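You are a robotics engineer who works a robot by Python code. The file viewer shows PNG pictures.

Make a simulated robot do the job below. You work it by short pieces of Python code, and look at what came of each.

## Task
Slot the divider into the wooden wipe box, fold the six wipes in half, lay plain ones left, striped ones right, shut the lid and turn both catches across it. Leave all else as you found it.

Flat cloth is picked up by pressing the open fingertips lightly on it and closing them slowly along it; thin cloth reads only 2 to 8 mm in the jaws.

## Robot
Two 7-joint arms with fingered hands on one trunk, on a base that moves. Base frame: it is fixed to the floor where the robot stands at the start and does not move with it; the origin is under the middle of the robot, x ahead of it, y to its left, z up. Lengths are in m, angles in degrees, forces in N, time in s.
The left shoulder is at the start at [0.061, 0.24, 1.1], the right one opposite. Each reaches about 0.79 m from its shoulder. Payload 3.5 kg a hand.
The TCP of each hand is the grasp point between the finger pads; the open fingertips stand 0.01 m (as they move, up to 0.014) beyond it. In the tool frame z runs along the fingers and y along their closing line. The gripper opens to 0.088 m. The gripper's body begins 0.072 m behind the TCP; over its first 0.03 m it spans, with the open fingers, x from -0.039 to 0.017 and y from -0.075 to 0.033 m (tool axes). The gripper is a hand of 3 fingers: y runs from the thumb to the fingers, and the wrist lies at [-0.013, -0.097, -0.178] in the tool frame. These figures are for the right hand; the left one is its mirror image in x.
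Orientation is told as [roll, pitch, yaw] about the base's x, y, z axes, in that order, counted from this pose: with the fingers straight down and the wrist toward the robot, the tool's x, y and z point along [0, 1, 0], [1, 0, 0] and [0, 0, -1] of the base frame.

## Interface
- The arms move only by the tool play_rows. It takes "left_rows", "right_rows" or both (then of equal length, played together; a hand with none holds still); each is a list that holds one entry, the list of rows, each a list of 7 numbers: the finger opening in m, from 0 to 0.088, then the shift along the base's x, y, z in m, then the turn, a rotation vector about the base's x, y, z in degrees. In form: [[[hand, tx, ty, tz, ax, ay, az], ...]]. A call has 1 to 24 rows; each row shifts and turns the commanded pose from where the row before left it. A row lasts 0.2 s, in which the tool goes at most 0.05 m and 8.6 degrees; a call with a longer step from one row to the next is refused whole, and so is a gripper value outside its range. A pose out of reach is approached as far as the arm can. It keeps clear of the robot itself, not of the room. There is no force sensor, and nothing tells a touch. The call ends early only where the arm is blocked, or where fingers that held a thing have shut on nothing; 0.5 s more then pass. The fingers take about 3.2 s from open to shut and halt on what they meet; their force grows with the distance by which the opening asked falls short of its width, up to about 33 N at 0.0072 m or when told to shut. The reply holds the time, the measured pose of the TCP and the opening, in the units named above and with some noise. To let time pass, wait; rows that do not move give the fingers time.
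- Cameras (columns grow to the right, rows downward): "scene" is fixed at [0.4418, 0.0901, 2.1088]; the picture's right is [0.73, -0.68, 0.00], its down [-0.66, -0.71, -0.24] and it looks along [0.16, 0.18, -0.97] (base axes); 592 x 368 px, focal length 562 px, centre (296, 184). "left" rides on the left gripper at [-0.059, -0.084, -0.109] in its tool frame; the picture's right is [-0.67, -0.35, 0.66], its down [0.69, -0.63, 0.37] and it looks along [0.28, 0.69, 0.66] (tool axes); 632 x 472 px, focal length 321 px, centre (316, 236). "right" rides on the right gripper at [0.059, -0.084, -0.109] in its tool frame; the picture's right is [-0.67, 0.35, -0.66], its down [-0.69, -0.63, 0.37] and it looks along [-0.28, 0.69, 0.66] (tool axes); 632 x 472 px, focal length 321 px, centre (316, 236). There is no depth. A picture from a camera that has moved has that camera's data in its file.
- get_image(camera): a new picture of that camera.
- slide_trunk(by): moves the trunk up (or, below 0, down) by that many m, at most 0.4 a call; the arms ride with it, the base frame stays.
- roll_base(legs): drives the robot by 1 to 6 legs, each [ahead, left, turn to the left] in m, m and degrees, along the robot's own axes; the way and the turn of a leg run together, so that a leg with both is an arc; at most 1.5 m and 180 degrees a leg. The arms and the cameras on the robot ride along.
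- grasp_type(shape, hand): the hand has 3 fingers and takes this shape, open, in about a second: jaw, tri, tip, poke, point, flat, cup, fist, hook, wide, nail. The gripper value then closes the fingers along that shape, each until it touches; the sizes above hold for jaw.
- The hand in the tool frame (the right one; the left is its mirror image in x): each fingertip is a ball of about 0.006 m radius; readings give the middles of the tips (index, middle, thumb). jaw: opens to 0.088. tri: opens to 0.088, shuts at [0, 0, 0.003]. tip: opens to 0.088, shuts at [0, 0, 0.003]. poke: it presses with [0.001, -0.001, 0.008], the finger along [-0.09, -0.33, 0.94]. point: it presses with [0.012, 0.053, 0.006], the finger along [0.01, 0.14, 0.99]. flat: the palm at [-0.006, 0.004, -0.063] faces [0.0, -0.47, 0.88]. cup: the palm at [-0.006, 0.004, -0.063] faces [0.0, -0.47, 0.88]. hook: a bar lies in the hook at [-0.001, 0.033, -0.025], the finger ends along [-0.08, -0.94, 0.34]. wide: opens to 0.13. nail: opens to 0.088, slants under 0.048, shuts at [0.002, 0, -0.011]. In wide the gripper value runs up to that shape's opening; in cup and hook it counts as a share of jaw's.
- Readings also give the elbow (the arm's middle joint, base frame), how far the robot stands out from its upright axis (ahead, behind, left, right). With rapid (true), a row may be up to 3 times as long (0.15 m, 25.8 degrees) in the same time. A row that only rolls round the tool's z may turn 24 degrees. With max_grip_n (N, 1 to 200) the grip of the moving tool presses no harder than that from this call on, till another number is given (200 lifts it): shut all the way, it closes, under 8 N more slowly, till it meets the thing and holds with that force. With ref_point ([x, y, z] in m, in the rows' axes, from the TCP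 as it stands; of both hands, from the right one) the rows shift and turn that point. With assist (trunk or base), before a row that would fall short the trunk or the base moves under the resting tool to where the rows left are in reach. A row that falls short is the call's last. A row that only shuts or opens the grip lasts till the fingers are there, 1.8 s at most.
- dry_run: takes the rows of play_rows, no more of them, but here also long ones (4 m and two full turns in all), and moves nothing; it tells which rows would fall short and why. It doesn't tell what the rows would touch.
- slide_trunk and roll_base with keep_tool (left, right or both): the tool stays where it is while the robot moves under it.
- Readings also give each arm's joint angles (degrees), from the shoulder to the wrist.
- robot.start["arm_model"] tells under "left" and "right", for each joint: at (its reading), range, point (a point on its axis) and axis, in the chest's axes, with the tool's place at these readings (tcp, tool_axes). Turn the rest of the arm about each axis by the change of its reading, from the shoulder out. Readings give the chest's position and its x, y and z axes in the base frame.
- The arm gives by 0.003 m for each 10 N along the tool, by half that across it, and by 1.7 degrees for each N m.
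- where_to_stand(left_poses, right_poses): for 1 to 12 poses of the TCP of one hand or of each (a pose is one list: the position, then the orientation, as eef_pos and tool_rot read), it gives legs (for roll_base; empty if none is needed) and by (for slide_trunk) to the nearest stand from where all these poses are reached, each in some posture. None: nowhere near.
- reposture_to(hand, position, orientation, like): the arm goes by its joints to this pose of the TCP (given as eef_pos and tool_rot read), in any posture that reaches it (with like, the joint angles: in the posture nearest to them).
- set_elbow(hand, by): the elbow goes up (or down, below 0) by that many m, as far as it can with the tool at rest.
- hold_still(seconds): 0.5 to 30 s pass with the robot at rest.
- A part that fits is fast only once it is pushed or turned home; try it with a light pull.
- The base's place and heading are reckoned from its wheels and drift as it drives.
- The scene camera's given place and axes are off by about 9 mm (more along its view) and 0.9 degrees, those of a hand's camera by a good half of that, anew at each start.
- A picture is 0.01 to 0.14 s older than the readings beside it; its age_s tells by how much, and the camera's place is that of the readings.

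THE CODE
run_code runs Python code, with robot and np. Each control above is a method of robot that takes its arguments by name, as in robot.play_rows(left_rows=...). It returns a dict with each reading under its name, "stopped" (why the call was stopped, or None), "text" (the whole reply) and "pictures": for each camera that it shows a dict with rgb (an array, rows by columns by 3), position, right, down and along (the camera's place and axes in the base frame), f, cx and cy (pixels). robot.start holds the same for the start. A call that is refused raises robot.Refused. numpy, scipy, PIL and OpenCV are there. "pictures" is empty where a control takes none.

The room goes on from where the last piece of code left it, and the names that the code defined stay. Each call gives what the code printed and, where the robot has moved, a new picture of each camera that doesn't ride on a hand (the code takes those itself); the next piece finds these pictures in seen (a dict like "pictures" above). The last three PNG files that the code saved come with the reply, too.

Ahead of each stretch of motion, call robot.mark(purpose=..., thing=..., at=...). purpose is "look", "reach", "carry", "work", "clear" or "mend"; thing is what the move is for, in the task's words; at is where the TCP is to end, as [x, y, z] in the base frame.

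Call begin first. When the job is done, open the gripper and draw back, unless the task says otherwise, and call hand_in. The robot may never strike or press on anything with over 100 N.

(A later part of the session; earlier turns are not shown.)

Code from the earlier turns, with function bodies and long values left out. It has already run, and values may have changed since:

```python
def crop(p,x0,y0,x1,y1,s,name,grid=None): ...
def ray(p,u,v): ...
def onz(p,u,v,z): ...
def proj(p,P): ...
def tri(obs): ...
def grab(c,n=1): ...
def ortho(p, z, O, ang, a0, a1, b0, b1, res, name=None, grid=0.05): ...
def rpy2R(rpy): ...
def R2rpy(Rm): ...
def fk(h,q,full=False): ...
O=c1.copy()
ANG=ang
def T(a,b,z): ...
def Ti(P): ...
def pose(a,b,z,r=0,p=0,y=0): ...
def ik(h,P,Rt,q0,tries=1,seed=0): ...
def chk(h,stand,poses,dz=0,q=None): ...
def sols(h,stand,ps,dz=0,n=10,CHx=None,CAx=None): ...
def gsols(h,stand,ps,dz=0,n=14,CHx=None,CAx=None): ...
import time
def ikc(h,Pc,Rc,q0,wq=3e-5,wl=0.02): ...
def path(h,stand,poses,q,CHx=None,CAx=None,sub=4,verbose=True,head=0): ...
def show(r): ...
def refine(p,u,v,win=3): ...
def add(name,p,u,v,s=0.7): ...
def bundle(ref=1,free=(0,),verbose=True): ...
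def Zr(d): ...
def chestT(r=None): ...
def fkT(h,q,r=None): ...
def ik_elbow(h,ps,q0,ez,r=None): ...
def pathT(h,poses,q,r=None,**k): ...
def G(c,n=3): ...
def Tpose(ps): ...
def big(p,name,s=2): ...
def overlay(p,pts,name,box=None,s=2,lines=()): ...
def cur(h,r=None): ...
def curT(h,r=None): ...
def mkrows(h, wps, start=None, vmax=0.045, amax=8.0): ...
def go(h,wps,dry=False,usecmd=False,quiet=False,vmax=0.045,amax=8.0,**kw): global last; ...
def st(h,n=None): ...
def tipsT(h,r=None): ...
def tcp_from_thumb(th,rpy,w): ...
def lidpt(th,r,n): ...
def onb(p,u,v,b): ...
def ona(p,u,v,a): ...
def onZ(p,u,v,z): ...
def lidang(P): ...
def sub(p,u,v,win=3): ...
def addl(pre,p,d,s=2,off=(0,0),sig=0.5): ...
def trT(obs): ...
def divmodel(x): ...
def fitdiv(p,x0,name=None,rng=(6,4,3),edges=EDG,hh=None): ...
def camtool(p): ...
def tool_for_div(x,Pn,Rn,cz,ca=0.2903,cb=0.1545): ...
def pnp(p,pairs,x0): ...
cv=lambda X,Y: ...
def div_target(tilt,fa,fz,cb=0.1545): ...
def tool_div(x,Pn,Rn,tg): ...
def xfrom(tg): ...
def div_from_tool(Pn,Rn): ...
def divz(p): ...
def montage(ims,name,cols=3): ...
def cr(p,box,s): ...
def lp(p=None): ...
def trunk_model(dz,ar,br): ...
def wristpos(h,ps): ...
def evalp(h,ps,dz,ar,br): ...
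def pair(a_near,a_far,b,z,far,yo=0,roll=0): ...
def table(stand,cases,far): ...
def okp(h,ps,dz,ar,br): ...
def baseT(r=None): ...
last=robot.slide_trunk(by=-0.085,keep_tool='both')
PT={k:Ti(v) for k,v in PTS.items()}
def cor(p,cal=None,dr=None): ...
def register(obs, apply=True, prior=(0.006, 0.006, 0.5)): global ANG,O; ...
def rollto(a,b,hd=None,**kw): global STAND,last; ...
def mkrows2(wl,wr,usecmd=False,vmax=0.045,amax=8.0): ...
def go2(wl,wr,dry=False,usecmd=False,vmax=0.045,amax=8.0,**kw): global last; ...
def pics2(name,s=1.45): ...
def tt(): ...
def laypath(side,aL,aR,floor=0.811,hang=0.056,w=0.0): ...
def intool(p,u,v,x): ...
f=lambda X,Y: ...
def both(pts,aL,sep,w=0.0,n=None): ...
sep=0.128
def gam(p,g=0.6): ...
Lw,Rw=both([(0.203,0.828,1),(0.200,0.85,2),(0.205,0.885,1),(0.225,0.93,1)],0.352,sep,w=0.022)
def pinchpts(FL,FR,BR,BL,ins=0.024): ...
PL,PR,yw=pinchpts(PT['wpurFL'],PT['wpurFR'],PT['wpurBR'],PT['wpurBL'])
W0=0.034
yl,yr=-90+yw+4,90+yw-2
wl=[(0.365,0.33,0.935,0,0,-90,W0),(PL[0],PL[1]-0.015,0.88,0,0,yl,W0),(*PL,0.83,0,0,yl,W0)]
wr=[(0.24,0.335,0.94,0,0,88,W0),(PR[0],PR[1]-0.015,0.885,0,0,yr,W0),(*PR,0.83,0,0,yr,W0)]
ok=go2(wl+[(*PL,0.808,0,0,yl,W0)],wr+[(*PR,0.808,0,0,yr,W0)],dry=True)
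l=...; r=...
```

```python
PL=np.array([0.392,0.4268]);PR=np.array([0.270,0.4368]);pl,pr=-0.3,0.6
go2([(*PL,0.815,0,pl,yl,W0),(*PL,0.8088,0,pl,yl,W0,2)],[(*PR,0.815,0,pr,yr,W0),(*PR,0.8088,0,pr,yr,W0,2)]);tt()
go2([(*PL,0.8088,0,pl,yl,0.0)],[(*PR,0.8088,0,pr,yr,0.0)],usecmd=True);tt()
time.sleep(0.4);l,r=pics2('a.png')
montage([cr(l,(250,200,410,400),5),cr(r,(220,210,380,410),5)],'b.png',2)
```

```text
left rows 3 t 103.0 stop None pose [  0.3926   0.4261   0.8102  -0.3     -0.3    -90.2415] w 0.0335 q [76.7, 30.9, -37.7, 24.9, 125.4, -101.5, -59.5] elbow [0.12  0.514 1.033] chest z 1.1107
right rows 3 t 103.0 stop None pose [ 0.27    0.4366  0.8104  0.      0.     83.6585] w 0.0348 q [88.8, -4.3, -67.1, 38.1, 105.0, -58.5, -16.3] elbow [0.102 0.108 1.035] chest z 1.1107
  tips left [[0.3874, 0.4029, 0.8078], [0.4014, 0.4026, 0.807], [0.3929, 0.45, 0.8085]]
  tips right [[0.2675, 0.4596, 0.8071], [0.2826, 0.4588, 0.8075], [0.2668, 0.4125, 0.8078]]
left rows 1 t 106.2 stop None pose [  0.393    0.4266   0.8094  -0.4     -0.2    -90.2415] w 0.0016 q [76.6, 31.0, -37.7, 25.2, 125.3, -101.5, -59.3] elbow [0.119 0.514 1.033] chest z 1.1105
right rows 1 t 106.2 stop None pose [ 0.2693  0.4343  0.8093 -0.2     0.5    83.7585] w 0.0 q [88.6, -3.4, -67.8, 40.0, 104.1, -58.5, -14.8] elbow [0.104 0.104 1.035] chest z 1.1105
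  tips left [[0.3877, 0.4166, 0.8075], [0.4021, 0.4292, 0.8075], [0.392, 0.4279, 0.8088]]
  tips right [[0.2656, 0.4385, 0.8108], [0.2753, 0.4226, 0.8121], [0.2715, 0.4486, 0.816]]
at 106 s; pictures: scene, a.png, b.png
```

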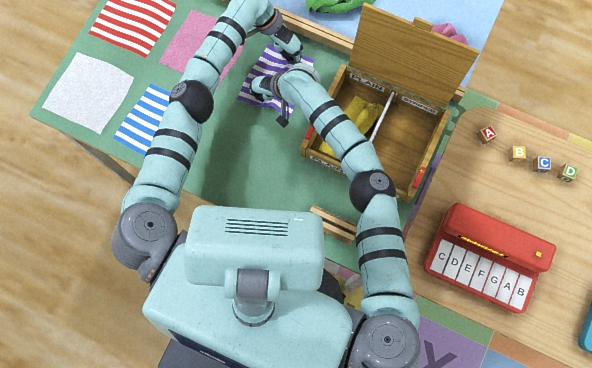

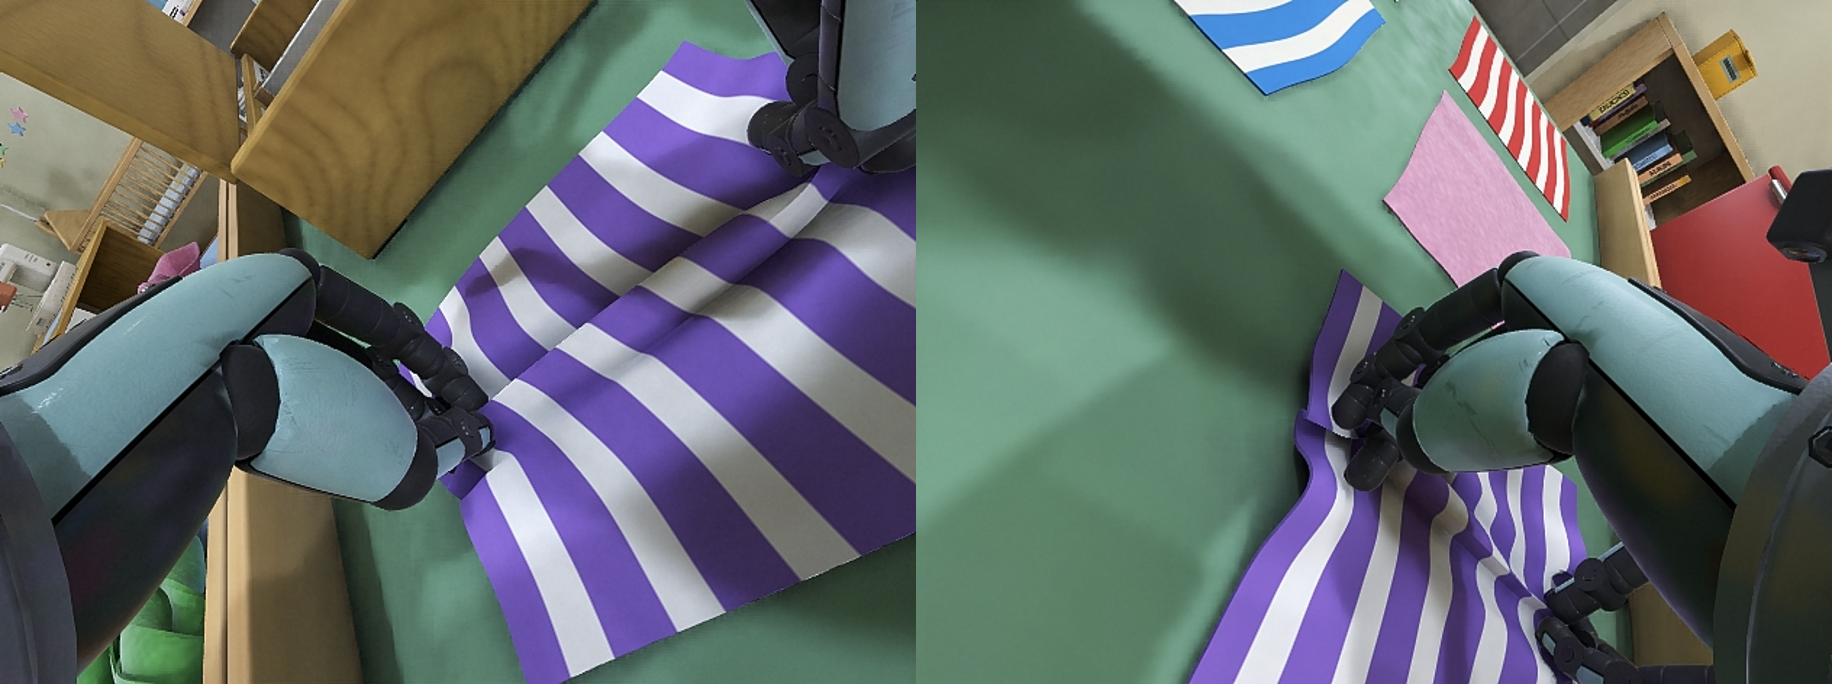

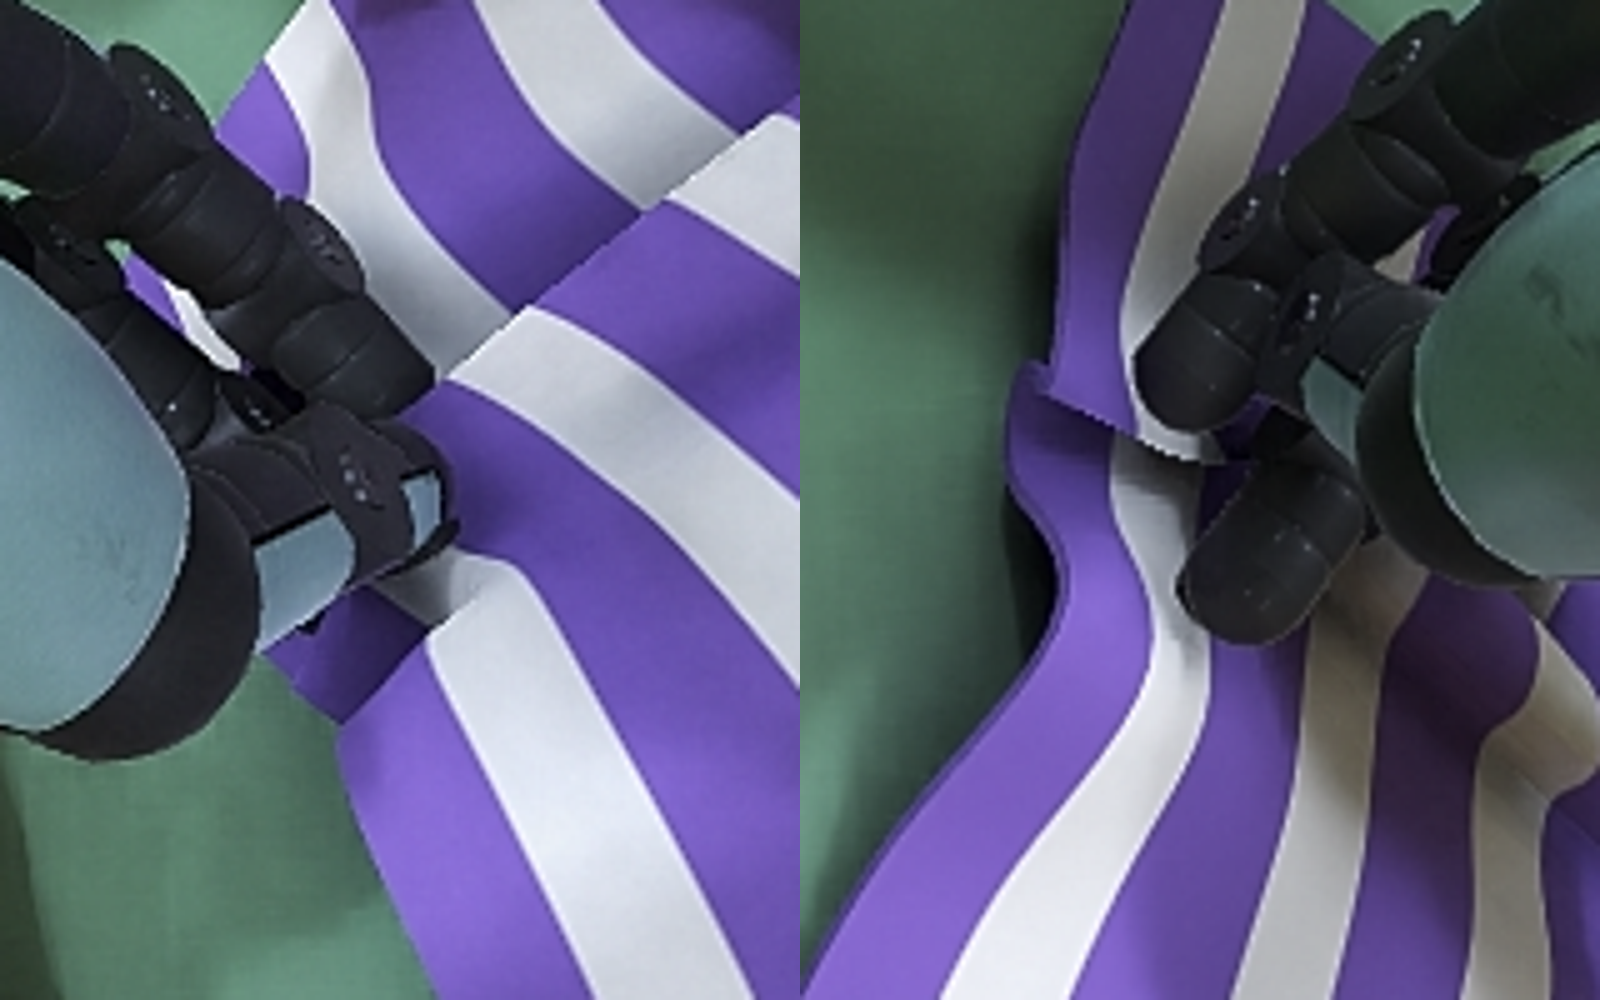

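```python
robot.mark(purpose='mend',thing='purple striped wipe, near end',at=list(T(*PR,0.81)))
go('right',[(*PR,0.822,0,pr,yr,0.0,1),(*PR,0.822,0,pr,yr,0.03,1)],usecmd=True)
time.sleep(0.5);l,r=pics2('a.png');tt()
montage([cr(l,(460,0,632,200),5)[:, :800],cr(r,(220,210,380,410),5)],'b.png',2)
montage([ortho(cor(p),0.8018,O,ANG,0.22,0.44,0.32,0.54,0.0003,None,0.02) for p in (l,r)],'c.png',2)
```

```text
right rows 2 t 107.8 stop None pose [ 0.2688  0.4348  0.8228 -0.1     0.5    83.7585] w 0.0305 q [91.2, -1.7, -71.3, 42.4, 107.9, -57.7, -13.0] elbow [0.11  0.1   1.047] chest z 1.11
  tips left [[0.3877, 0.4164, 0.8078], [0.4026, 0.4295, 0.8068], [0.3907, 0.4264, 0.8101]]
  tips right [[0.2666, 0.4569, 0.8194], [0.2796, 0.4551, 0.8199], [0.2667, 0.4136, 0.8213]]
at 108 s; pictures: scene, a.png, b.png, c.png
```

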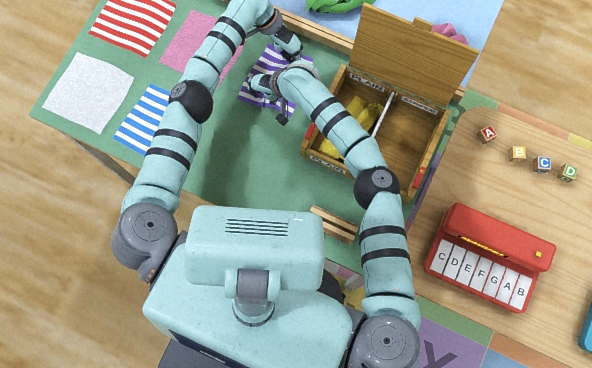

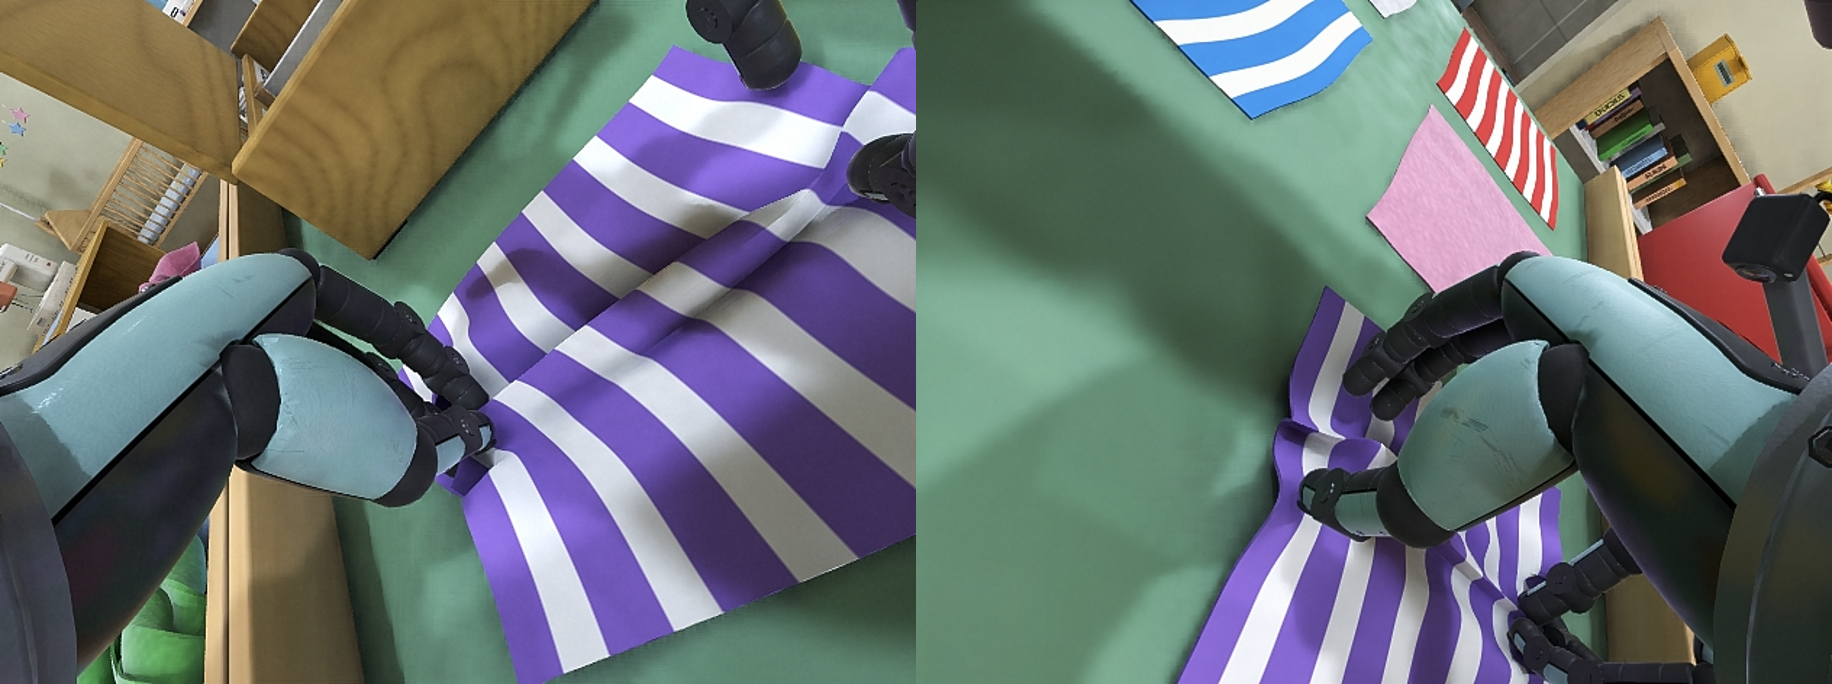

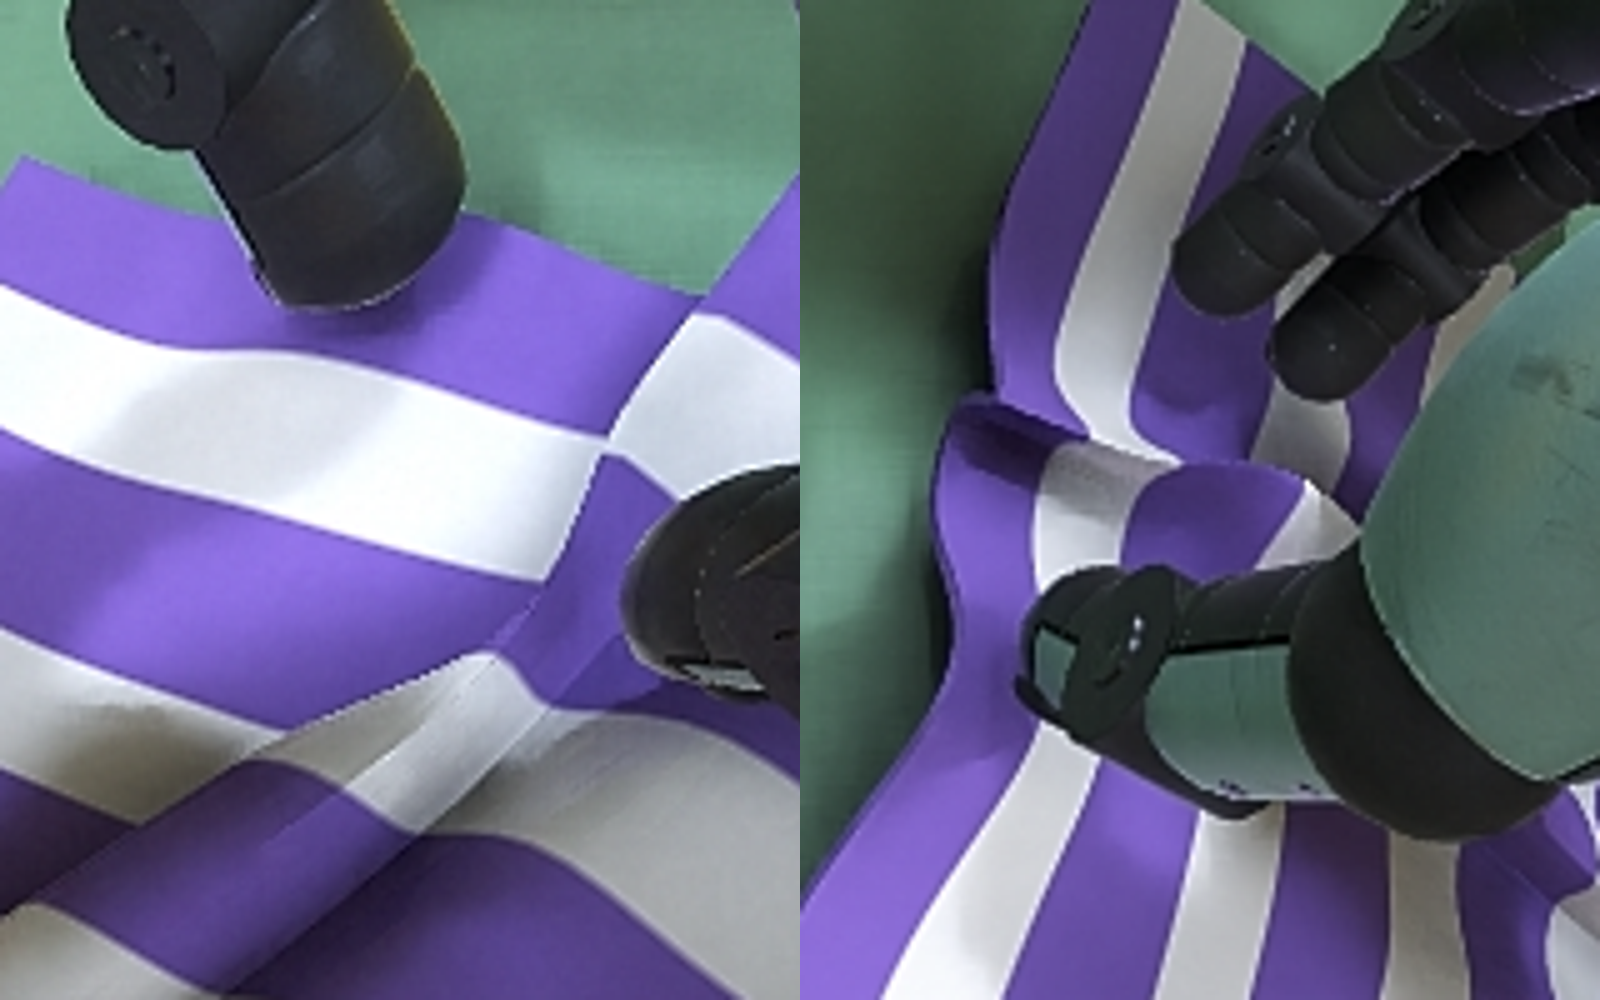

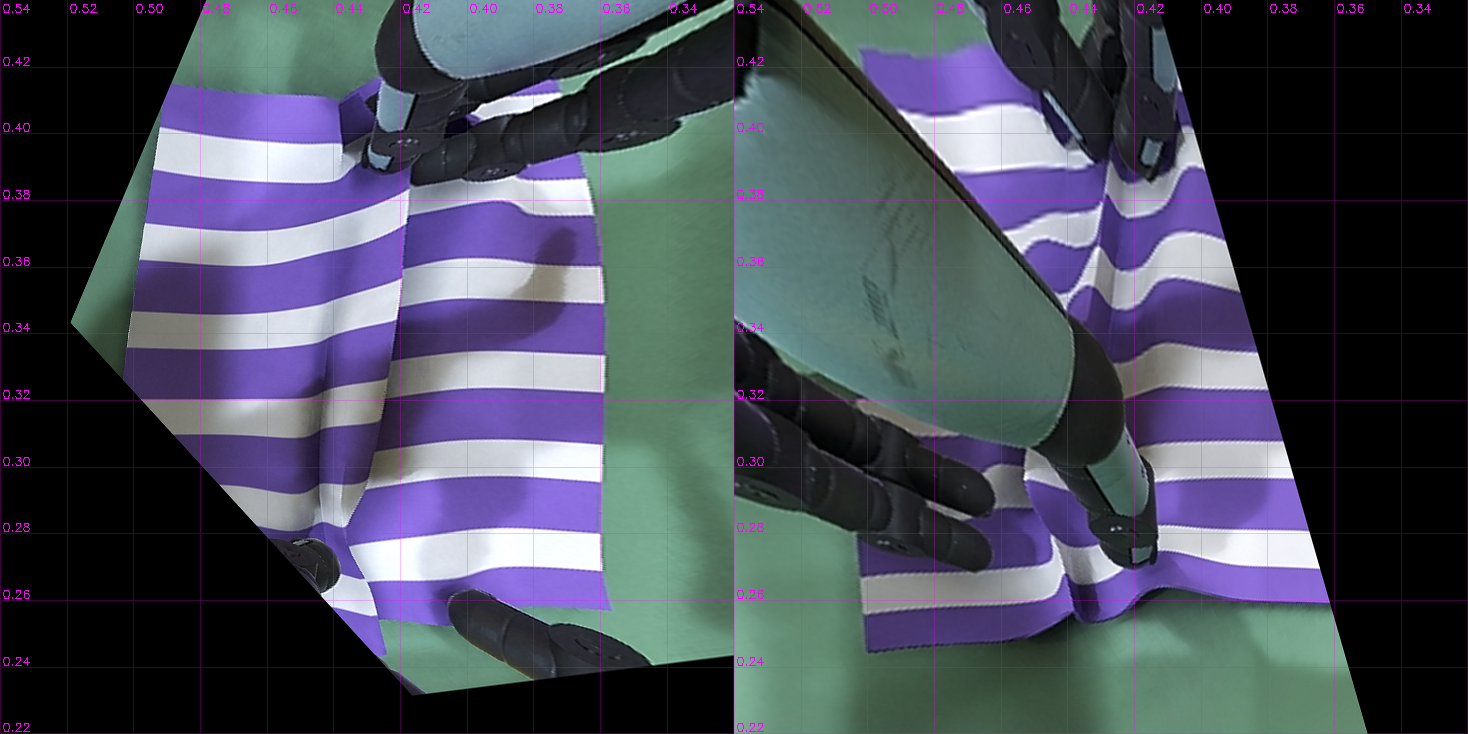

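```python
import inspect
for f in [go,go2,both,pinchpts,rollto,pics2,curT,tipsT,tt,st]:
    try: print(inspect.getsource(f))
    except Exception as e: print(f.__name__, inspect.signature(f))
l,r=pics2('now')
print(curT('left'),curT('right'))
print(tipsT('left'),tipsT('right'))
```

```text
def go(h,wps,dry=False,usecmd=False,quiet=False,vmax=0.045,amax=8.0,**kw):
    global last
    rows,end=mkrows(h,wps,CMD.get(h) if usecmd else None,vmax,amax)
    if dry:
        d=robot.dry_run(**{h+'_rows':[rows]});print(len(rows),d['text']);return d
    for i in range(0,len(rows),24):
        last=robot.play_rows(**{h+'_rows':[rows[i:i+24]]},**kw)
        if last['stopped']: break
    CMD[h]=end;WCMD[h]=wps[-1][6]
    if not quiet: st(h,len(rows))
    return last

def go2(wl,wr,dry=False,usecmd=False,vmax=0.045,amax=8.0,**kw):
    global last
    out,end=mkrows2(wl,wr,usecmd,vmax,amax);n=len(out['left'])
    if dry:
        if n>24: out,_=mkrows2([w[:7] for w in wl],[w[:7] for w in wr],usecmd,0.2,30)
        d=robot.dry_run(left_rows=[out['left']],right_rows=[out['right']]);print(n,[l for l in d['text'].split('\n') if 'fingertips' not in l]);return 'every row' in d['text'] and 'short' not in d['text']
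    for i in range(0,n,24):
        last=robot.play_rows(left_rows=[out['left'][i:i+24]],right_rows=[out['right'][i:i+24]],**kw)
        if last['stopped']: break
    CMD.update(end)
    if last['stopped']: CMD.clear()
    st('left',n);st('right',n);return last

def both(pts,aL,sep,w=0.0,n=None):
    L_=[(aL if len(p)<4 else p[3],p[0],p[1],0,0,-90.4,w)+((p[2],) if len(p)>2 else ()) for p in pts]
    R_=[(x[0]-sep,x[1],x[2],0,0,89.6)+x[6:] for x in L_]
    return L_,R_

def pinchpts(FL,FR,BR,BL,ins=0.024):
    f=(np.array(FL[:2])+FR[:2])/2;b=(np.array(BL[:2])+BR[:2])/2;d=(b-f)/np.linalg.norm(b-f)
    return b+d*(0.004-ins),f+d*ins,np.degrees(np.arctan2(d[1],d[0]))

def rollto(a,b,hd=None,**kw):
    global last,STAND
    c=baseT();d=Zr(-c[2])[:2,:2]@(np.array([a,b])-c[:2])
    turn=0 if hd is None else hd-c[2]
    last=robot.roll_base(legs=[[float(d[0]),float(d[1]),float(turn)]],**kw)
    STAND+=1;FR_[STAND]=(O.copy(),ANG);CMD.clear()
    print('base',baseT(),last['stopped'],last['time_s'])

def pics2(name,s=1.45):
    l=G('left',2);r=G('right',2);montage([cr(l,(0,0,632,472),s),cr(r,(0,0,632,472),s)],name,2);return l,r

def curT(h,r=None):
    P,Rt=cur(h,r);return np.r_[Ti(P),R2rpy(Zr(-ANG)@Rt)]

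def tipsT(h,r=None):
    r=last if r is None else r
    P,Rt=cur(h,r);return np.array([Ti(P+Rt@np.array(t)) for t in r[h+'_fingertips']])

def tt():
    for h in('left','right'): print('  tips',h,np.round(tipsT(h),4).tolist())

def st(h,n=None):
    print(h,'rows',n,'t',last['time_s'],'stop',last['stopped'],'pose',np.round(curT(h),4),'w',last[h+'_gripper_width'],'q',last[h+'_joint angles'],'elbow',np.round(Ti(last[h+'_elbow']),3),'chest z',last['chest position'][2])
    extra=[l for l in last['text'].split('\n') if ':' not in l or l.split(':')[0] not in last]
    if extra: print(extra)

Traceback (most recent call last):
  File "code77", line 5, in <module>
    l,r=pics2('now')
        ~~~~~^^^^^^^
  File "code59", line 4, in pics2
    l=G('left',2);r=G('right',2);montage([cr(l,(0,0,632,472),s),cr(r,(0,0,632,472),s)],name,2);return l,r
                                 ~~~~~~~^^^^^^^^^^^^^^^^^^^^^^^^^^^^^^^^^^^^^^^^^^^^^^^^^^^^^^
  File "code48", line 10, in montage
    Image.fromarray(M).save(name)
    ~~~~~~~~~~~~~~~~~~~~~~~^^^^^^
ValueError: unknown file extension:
at 108 s; pictures: none, as the robot has not moved
```

```python
l,r=pics2('now.png')
print(curT('left'),curT('right'))
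print(tipsT('left'),tipsT('right'))
```

```text
[  0.3929   0.4264   0.8097  -0.4     -0.3    -90.2415] [ 0.2688  0.4348  0.8228 -0.1     0.5    83.7585]
[[0.3877 0.4164 0.8078]
 [0.4026 0.4295 0.8068]
 [0.3907 0.4264 0.8101]] [[0.2666 0.4569 0.8194]
 [0.2796 0.4551 0.8199]
 [0.2667 0.4136 0.8213]]
at 108 s; pictures: now.png
```

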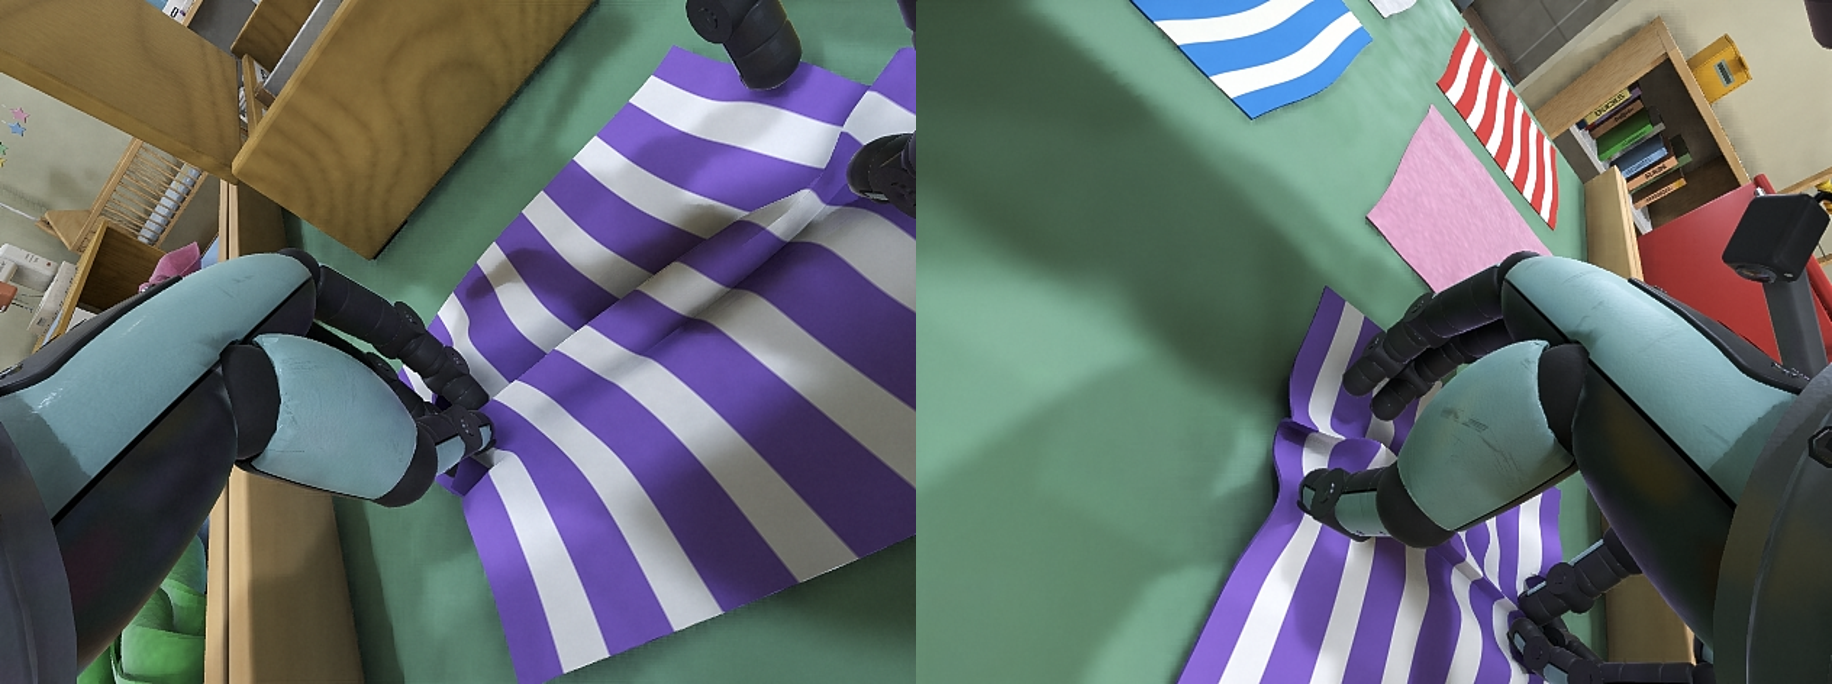

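```python
crop(r,210,220,400,400,5,'r.png',20)
crop(l,480,10,632,200,5,'l.png',20)
s=G('scene',3);ortho(cor(s),0.803,O,ANG,-0.02,0.50,-0.02,0.96,0.0008,'s.png')
```

```text
at 108 s; pictures: r.png, l.png, s.png
```

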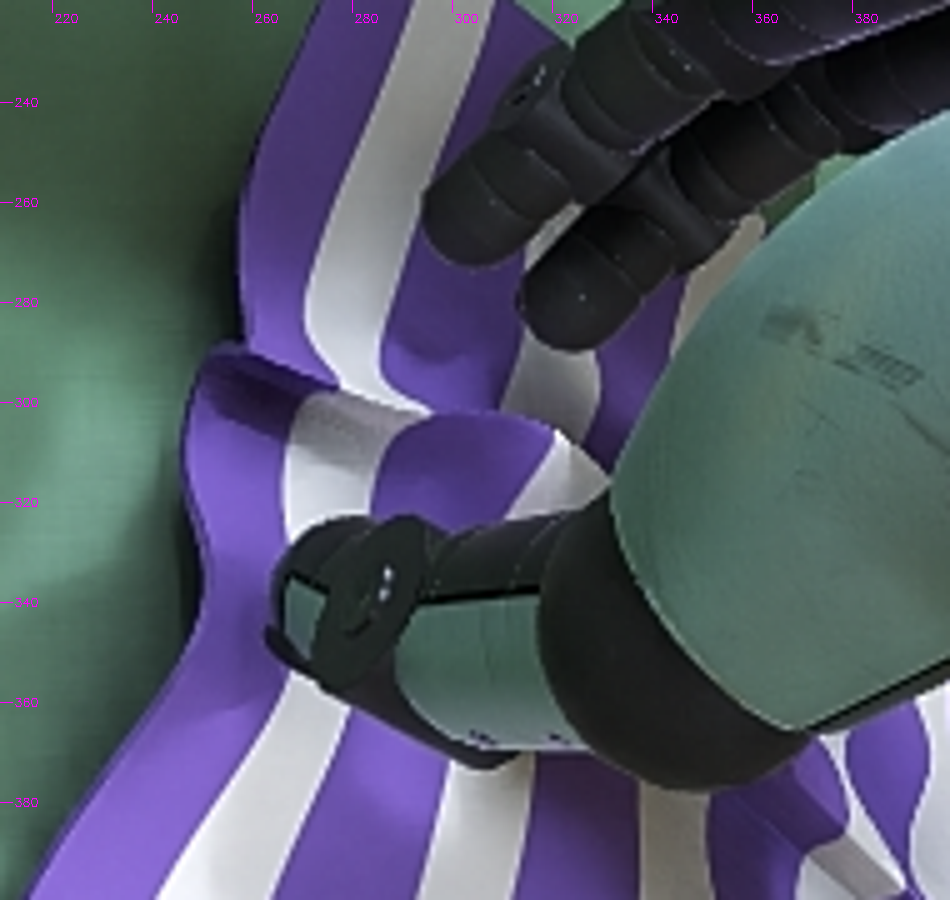

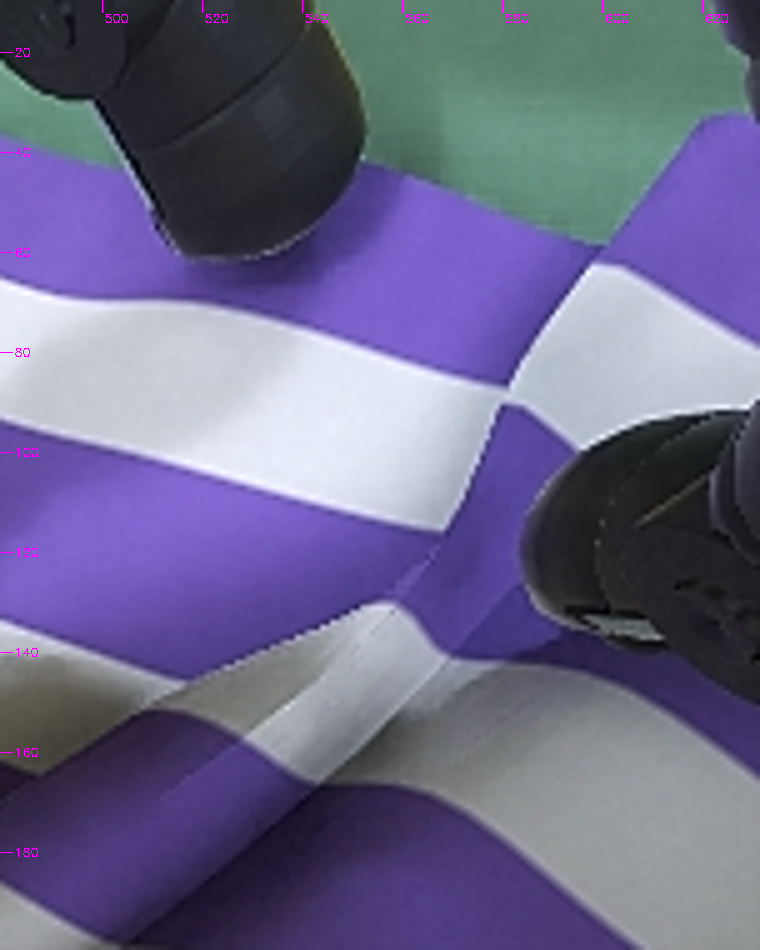

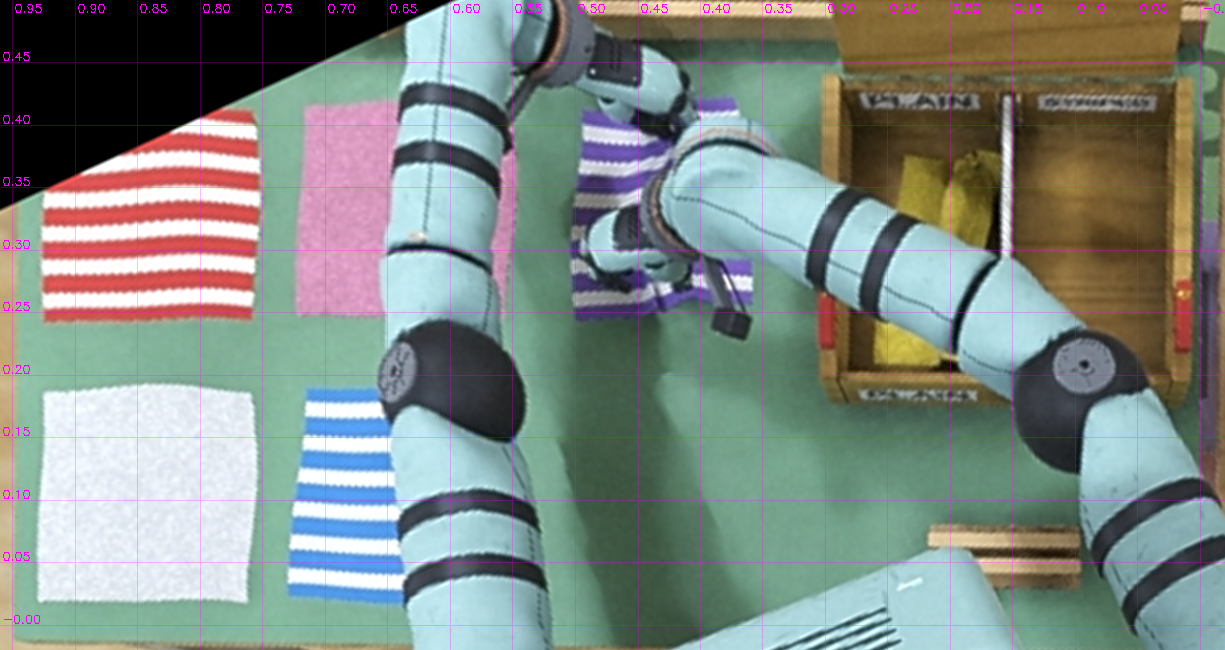

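```python
for a,b in [((255,288.5),(623,33)),((277,297),(599.5,62.5)),((295,302),(581,90)),((320.5,305.5),(557,130))]:
    print(trT([(r,*a),(l,*b)]))
```

```text
(array([0.2506, 0.4314, 0.8112]), array([0.4, 0.9]))
(array([0.2622, 0.4343, 0.8121]), array([0.1, 0.2]))
(array([0.2724, 0.4378, 0.8125]), array([0. , 0.1]))
(array([0.287 , 0.4442, 0.814 ]), array([0.4, 1. ]))
at 108 s; pictures: none, as the robot has not moved
```

```python
PR=(0.273,0.4365)
robot.mark(purpose='mend',thing='purple striped wipe',at=list(T(*PR,0.8088)))
go('right',[(*PR,0.8125,0,0.5,86,0.03,1),(*PR,0.8086,0,0.5,86,0.03,2),(*PR,0.8086,0,0.5,86,0.024,1),(*PR,0.8086,0,0.5,86,0.018,1),(*PR,0.8088,0,0.5,86,0.013,1)])
tt()
l,r=pics2('now.png')
```

```text
right rows 6 t 110.0 stop None pose [ 0.2735  0.4373  0.8097  0.      0.5    85.9585] w 0.0084 q [91.9, -5.7, -72.3, 32.8, 115.0, -57.8, -23.1] elbow [0.1   0.119 1.045] chest z 1.1099
  tips left [[0.3875, 0.4164, 0.8078], [0.4024, 0.4295, 0.8068], [0.3905, 0.4264, 0.8101]]
  tips right [[0.2681, 0.4447, 0.8071], [0.2823, 0.4443, 0.8084], [0.2723, 0.4351, 0.8112]]
at 110 s; pictures: scene, now.png
```

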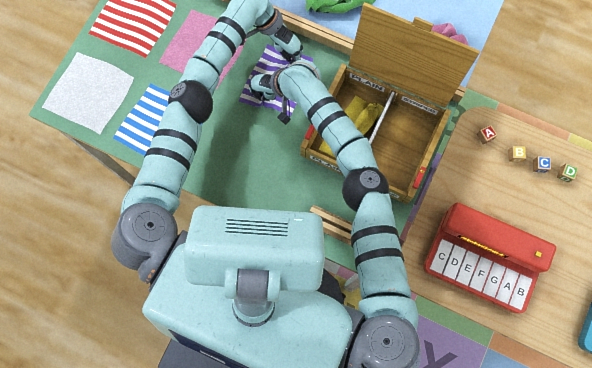

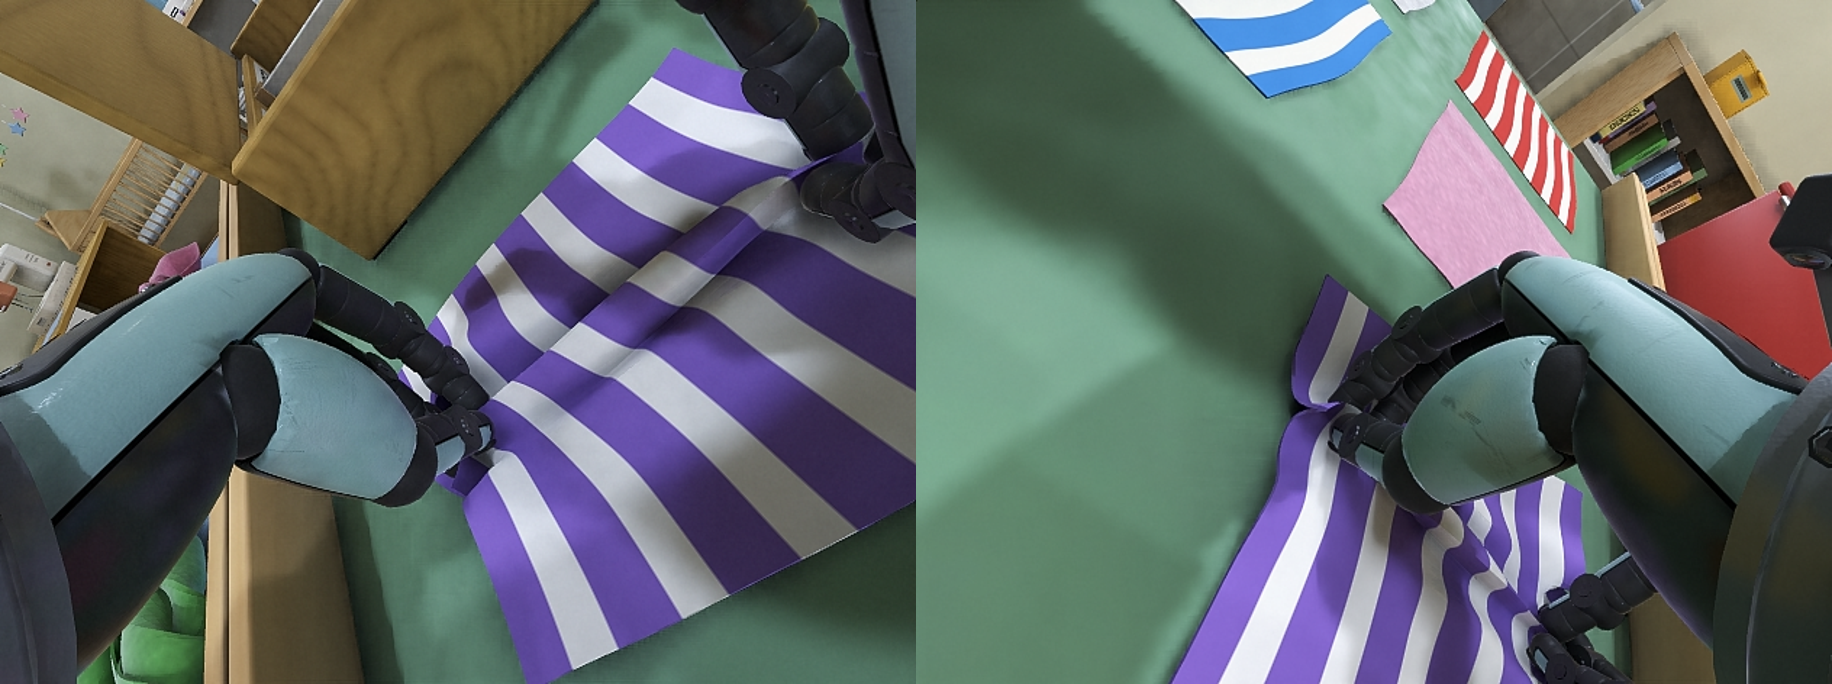

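```python
q=robot.get_image(camera='right')
print(q['text'])
crop(r,240,230,360,350,7,'r.png',20)
crop(l,500,60,632,180,7,'l.png',20)
```

```text
taken
at 110 s; pictures: r.png, l.png
```

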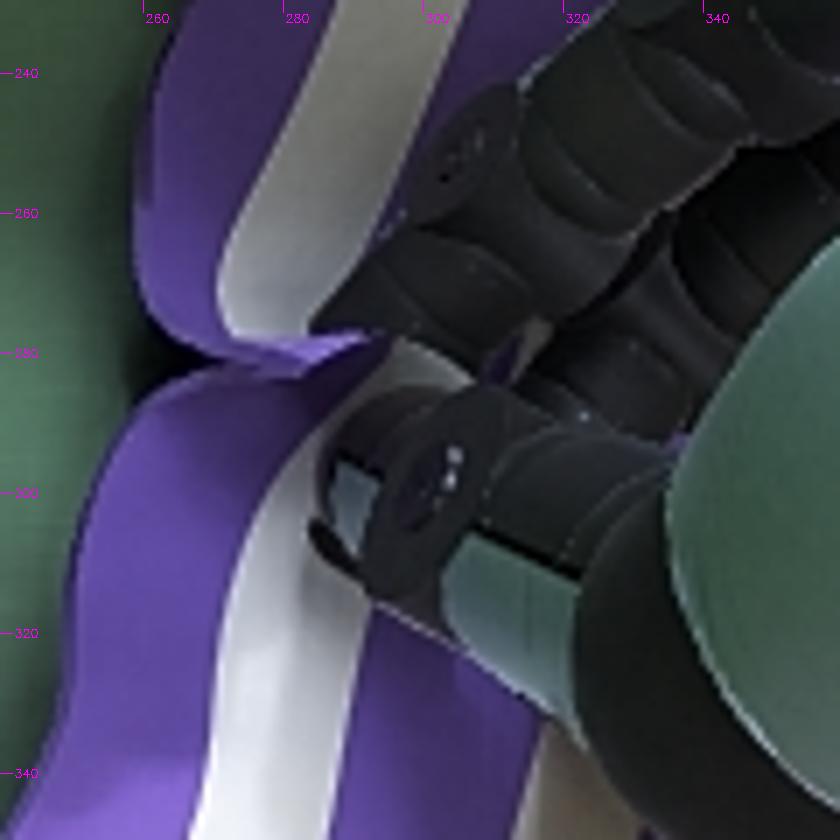

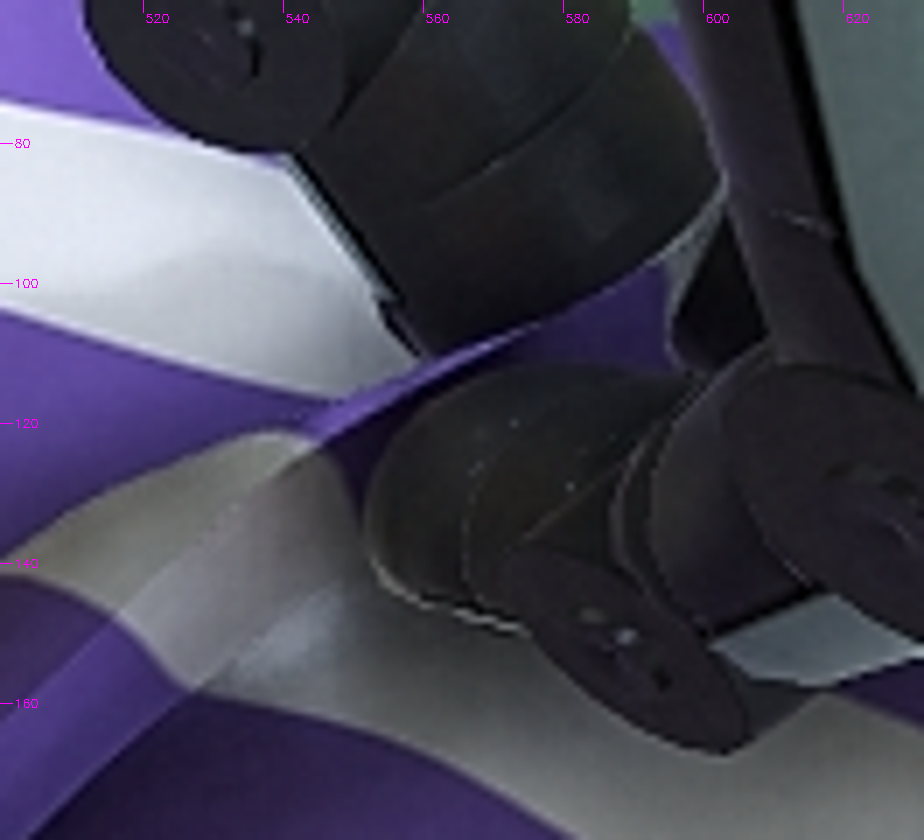

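```python
go('right',[(*PR,0.8098,0,0.5,86,0.0,3)],max_grip_n=10)
tt()
robot.mark(purpose='carry',thing='purple striped wipe',at=list(T(0.38,0.42,0.90)))
go2([(0.392,0.4268,0.82,0,0,-90.4,0,1),(0.392,0.428,0.85,0,0,-90.4,0,2),(0.390,0.428,0.90,0,0,-90.4,0,2)],
    [(0.273,0.4355,0.82,0,0,87,0,1),(0.271,0.431,0.85,0,0,89.6,0,2),(0.267,0.429,0.90,0,0,89.6,0,2)])
tt()
l,r=pics2('now.png')
```

```text
right rows 3 t 110.8 stop None pose [ 0.2722  0.4373  0.8101  0.1     0.5    85.9585] w 0.0051 q [93.3, -4.6, -76.8, 34.3, 119.0, -55.8, -23.1] elbow [0.103 0.116 1.05 ] chest z 1.1094
  tips left [[0.3875, 0.4164, 0.8079], [0.4024, 0.4295, 0.8069], [0.3905, 0.4264, 0.8102]]
  tips right [[0.2679, 0.4445, 0.8071], [0.2823, 0.4423, 0.8077], [0.2722, 0.433, 0.8091]]
left rows 5 t 112.4 stop None pose [  0.389    0.4284   0.8989   0.      -0.1    -90.2415] w 0.0 q [78.5, 40.6, -39.9, 43.6, 133.3, -107.5, -42.5] elbow [0.113 0.556 1.059] chest z 1.1095
right rows 5 t 112.4 stop None pose [ 0.2677  0.4274  0.8991  0.1     0.1    89.6585] w 0.0051 q [102.4, 5.5, -78.7, 49.0, 126.9, -60.2, -16.3] elbow [0.127 0.084 1.108] chest z 1.1095
  tips left [[0.3825, 0.4183, 0.8977], [0.3975, 0.4326, 0.8973], [0.3878, 0.4279, 0.8982]]
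  tips right [[0.2629, 0.4343, 0.8962], [0.2774, 0.433, 0.8968], [0.2679, 0.4231, 0.8981]]
at 113 s; pictures: scene, now.png
```

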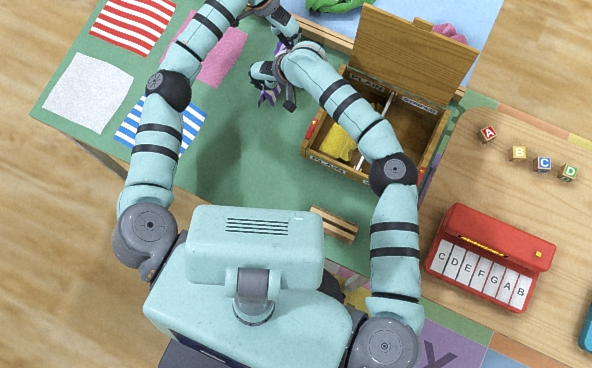

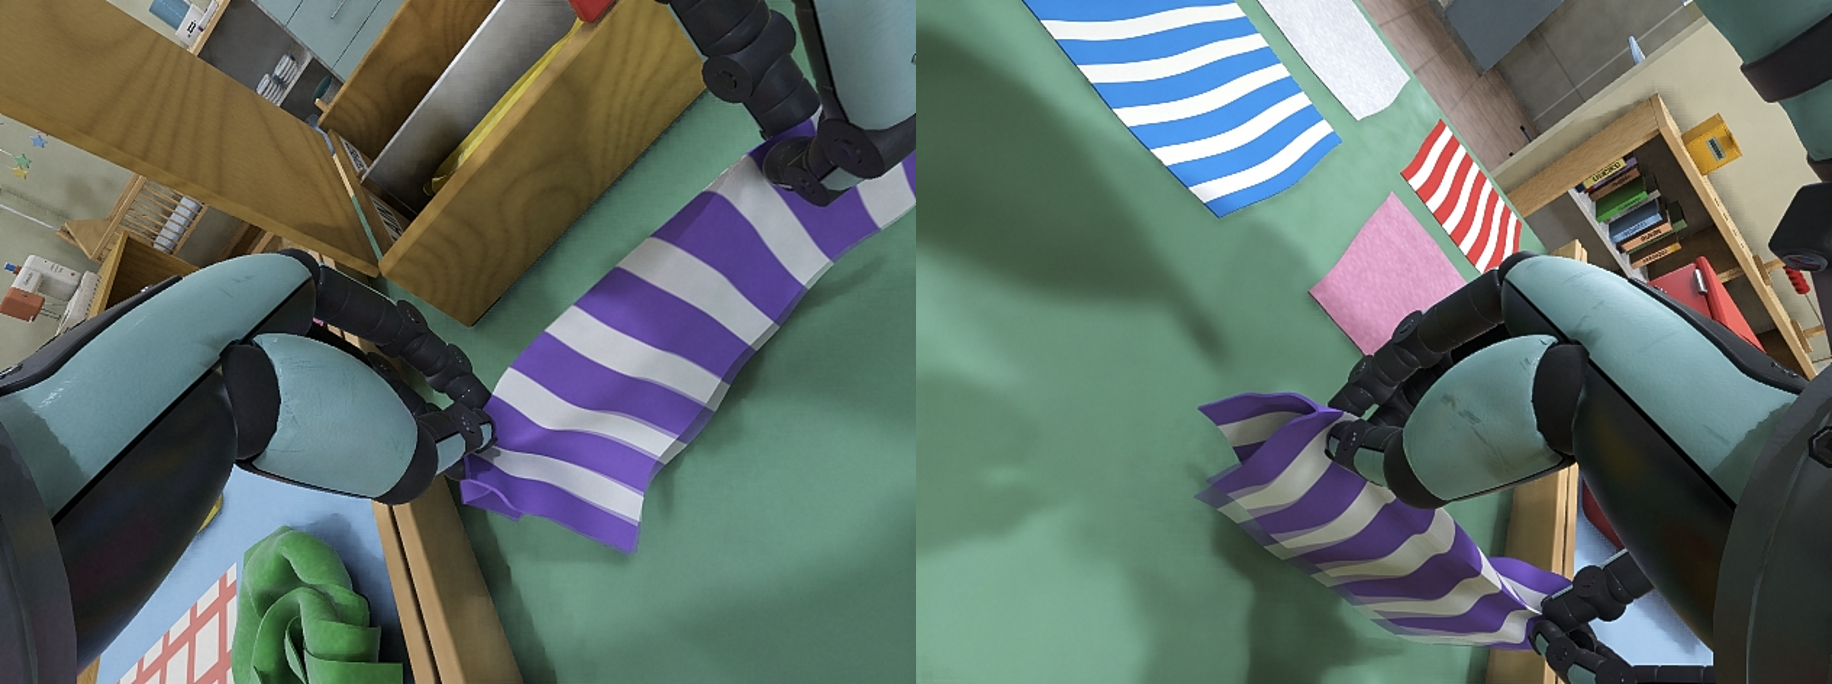

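```python
import time
time.sleep(1.0)
l=G('left',2);r=G('right',2)
crop(r,170,240,480,472,4,'r.png',20)
crop(l,290,60,632,400,3,'l.png',20)
```

```text
at 117 s; pictures: r.png, l.png
```

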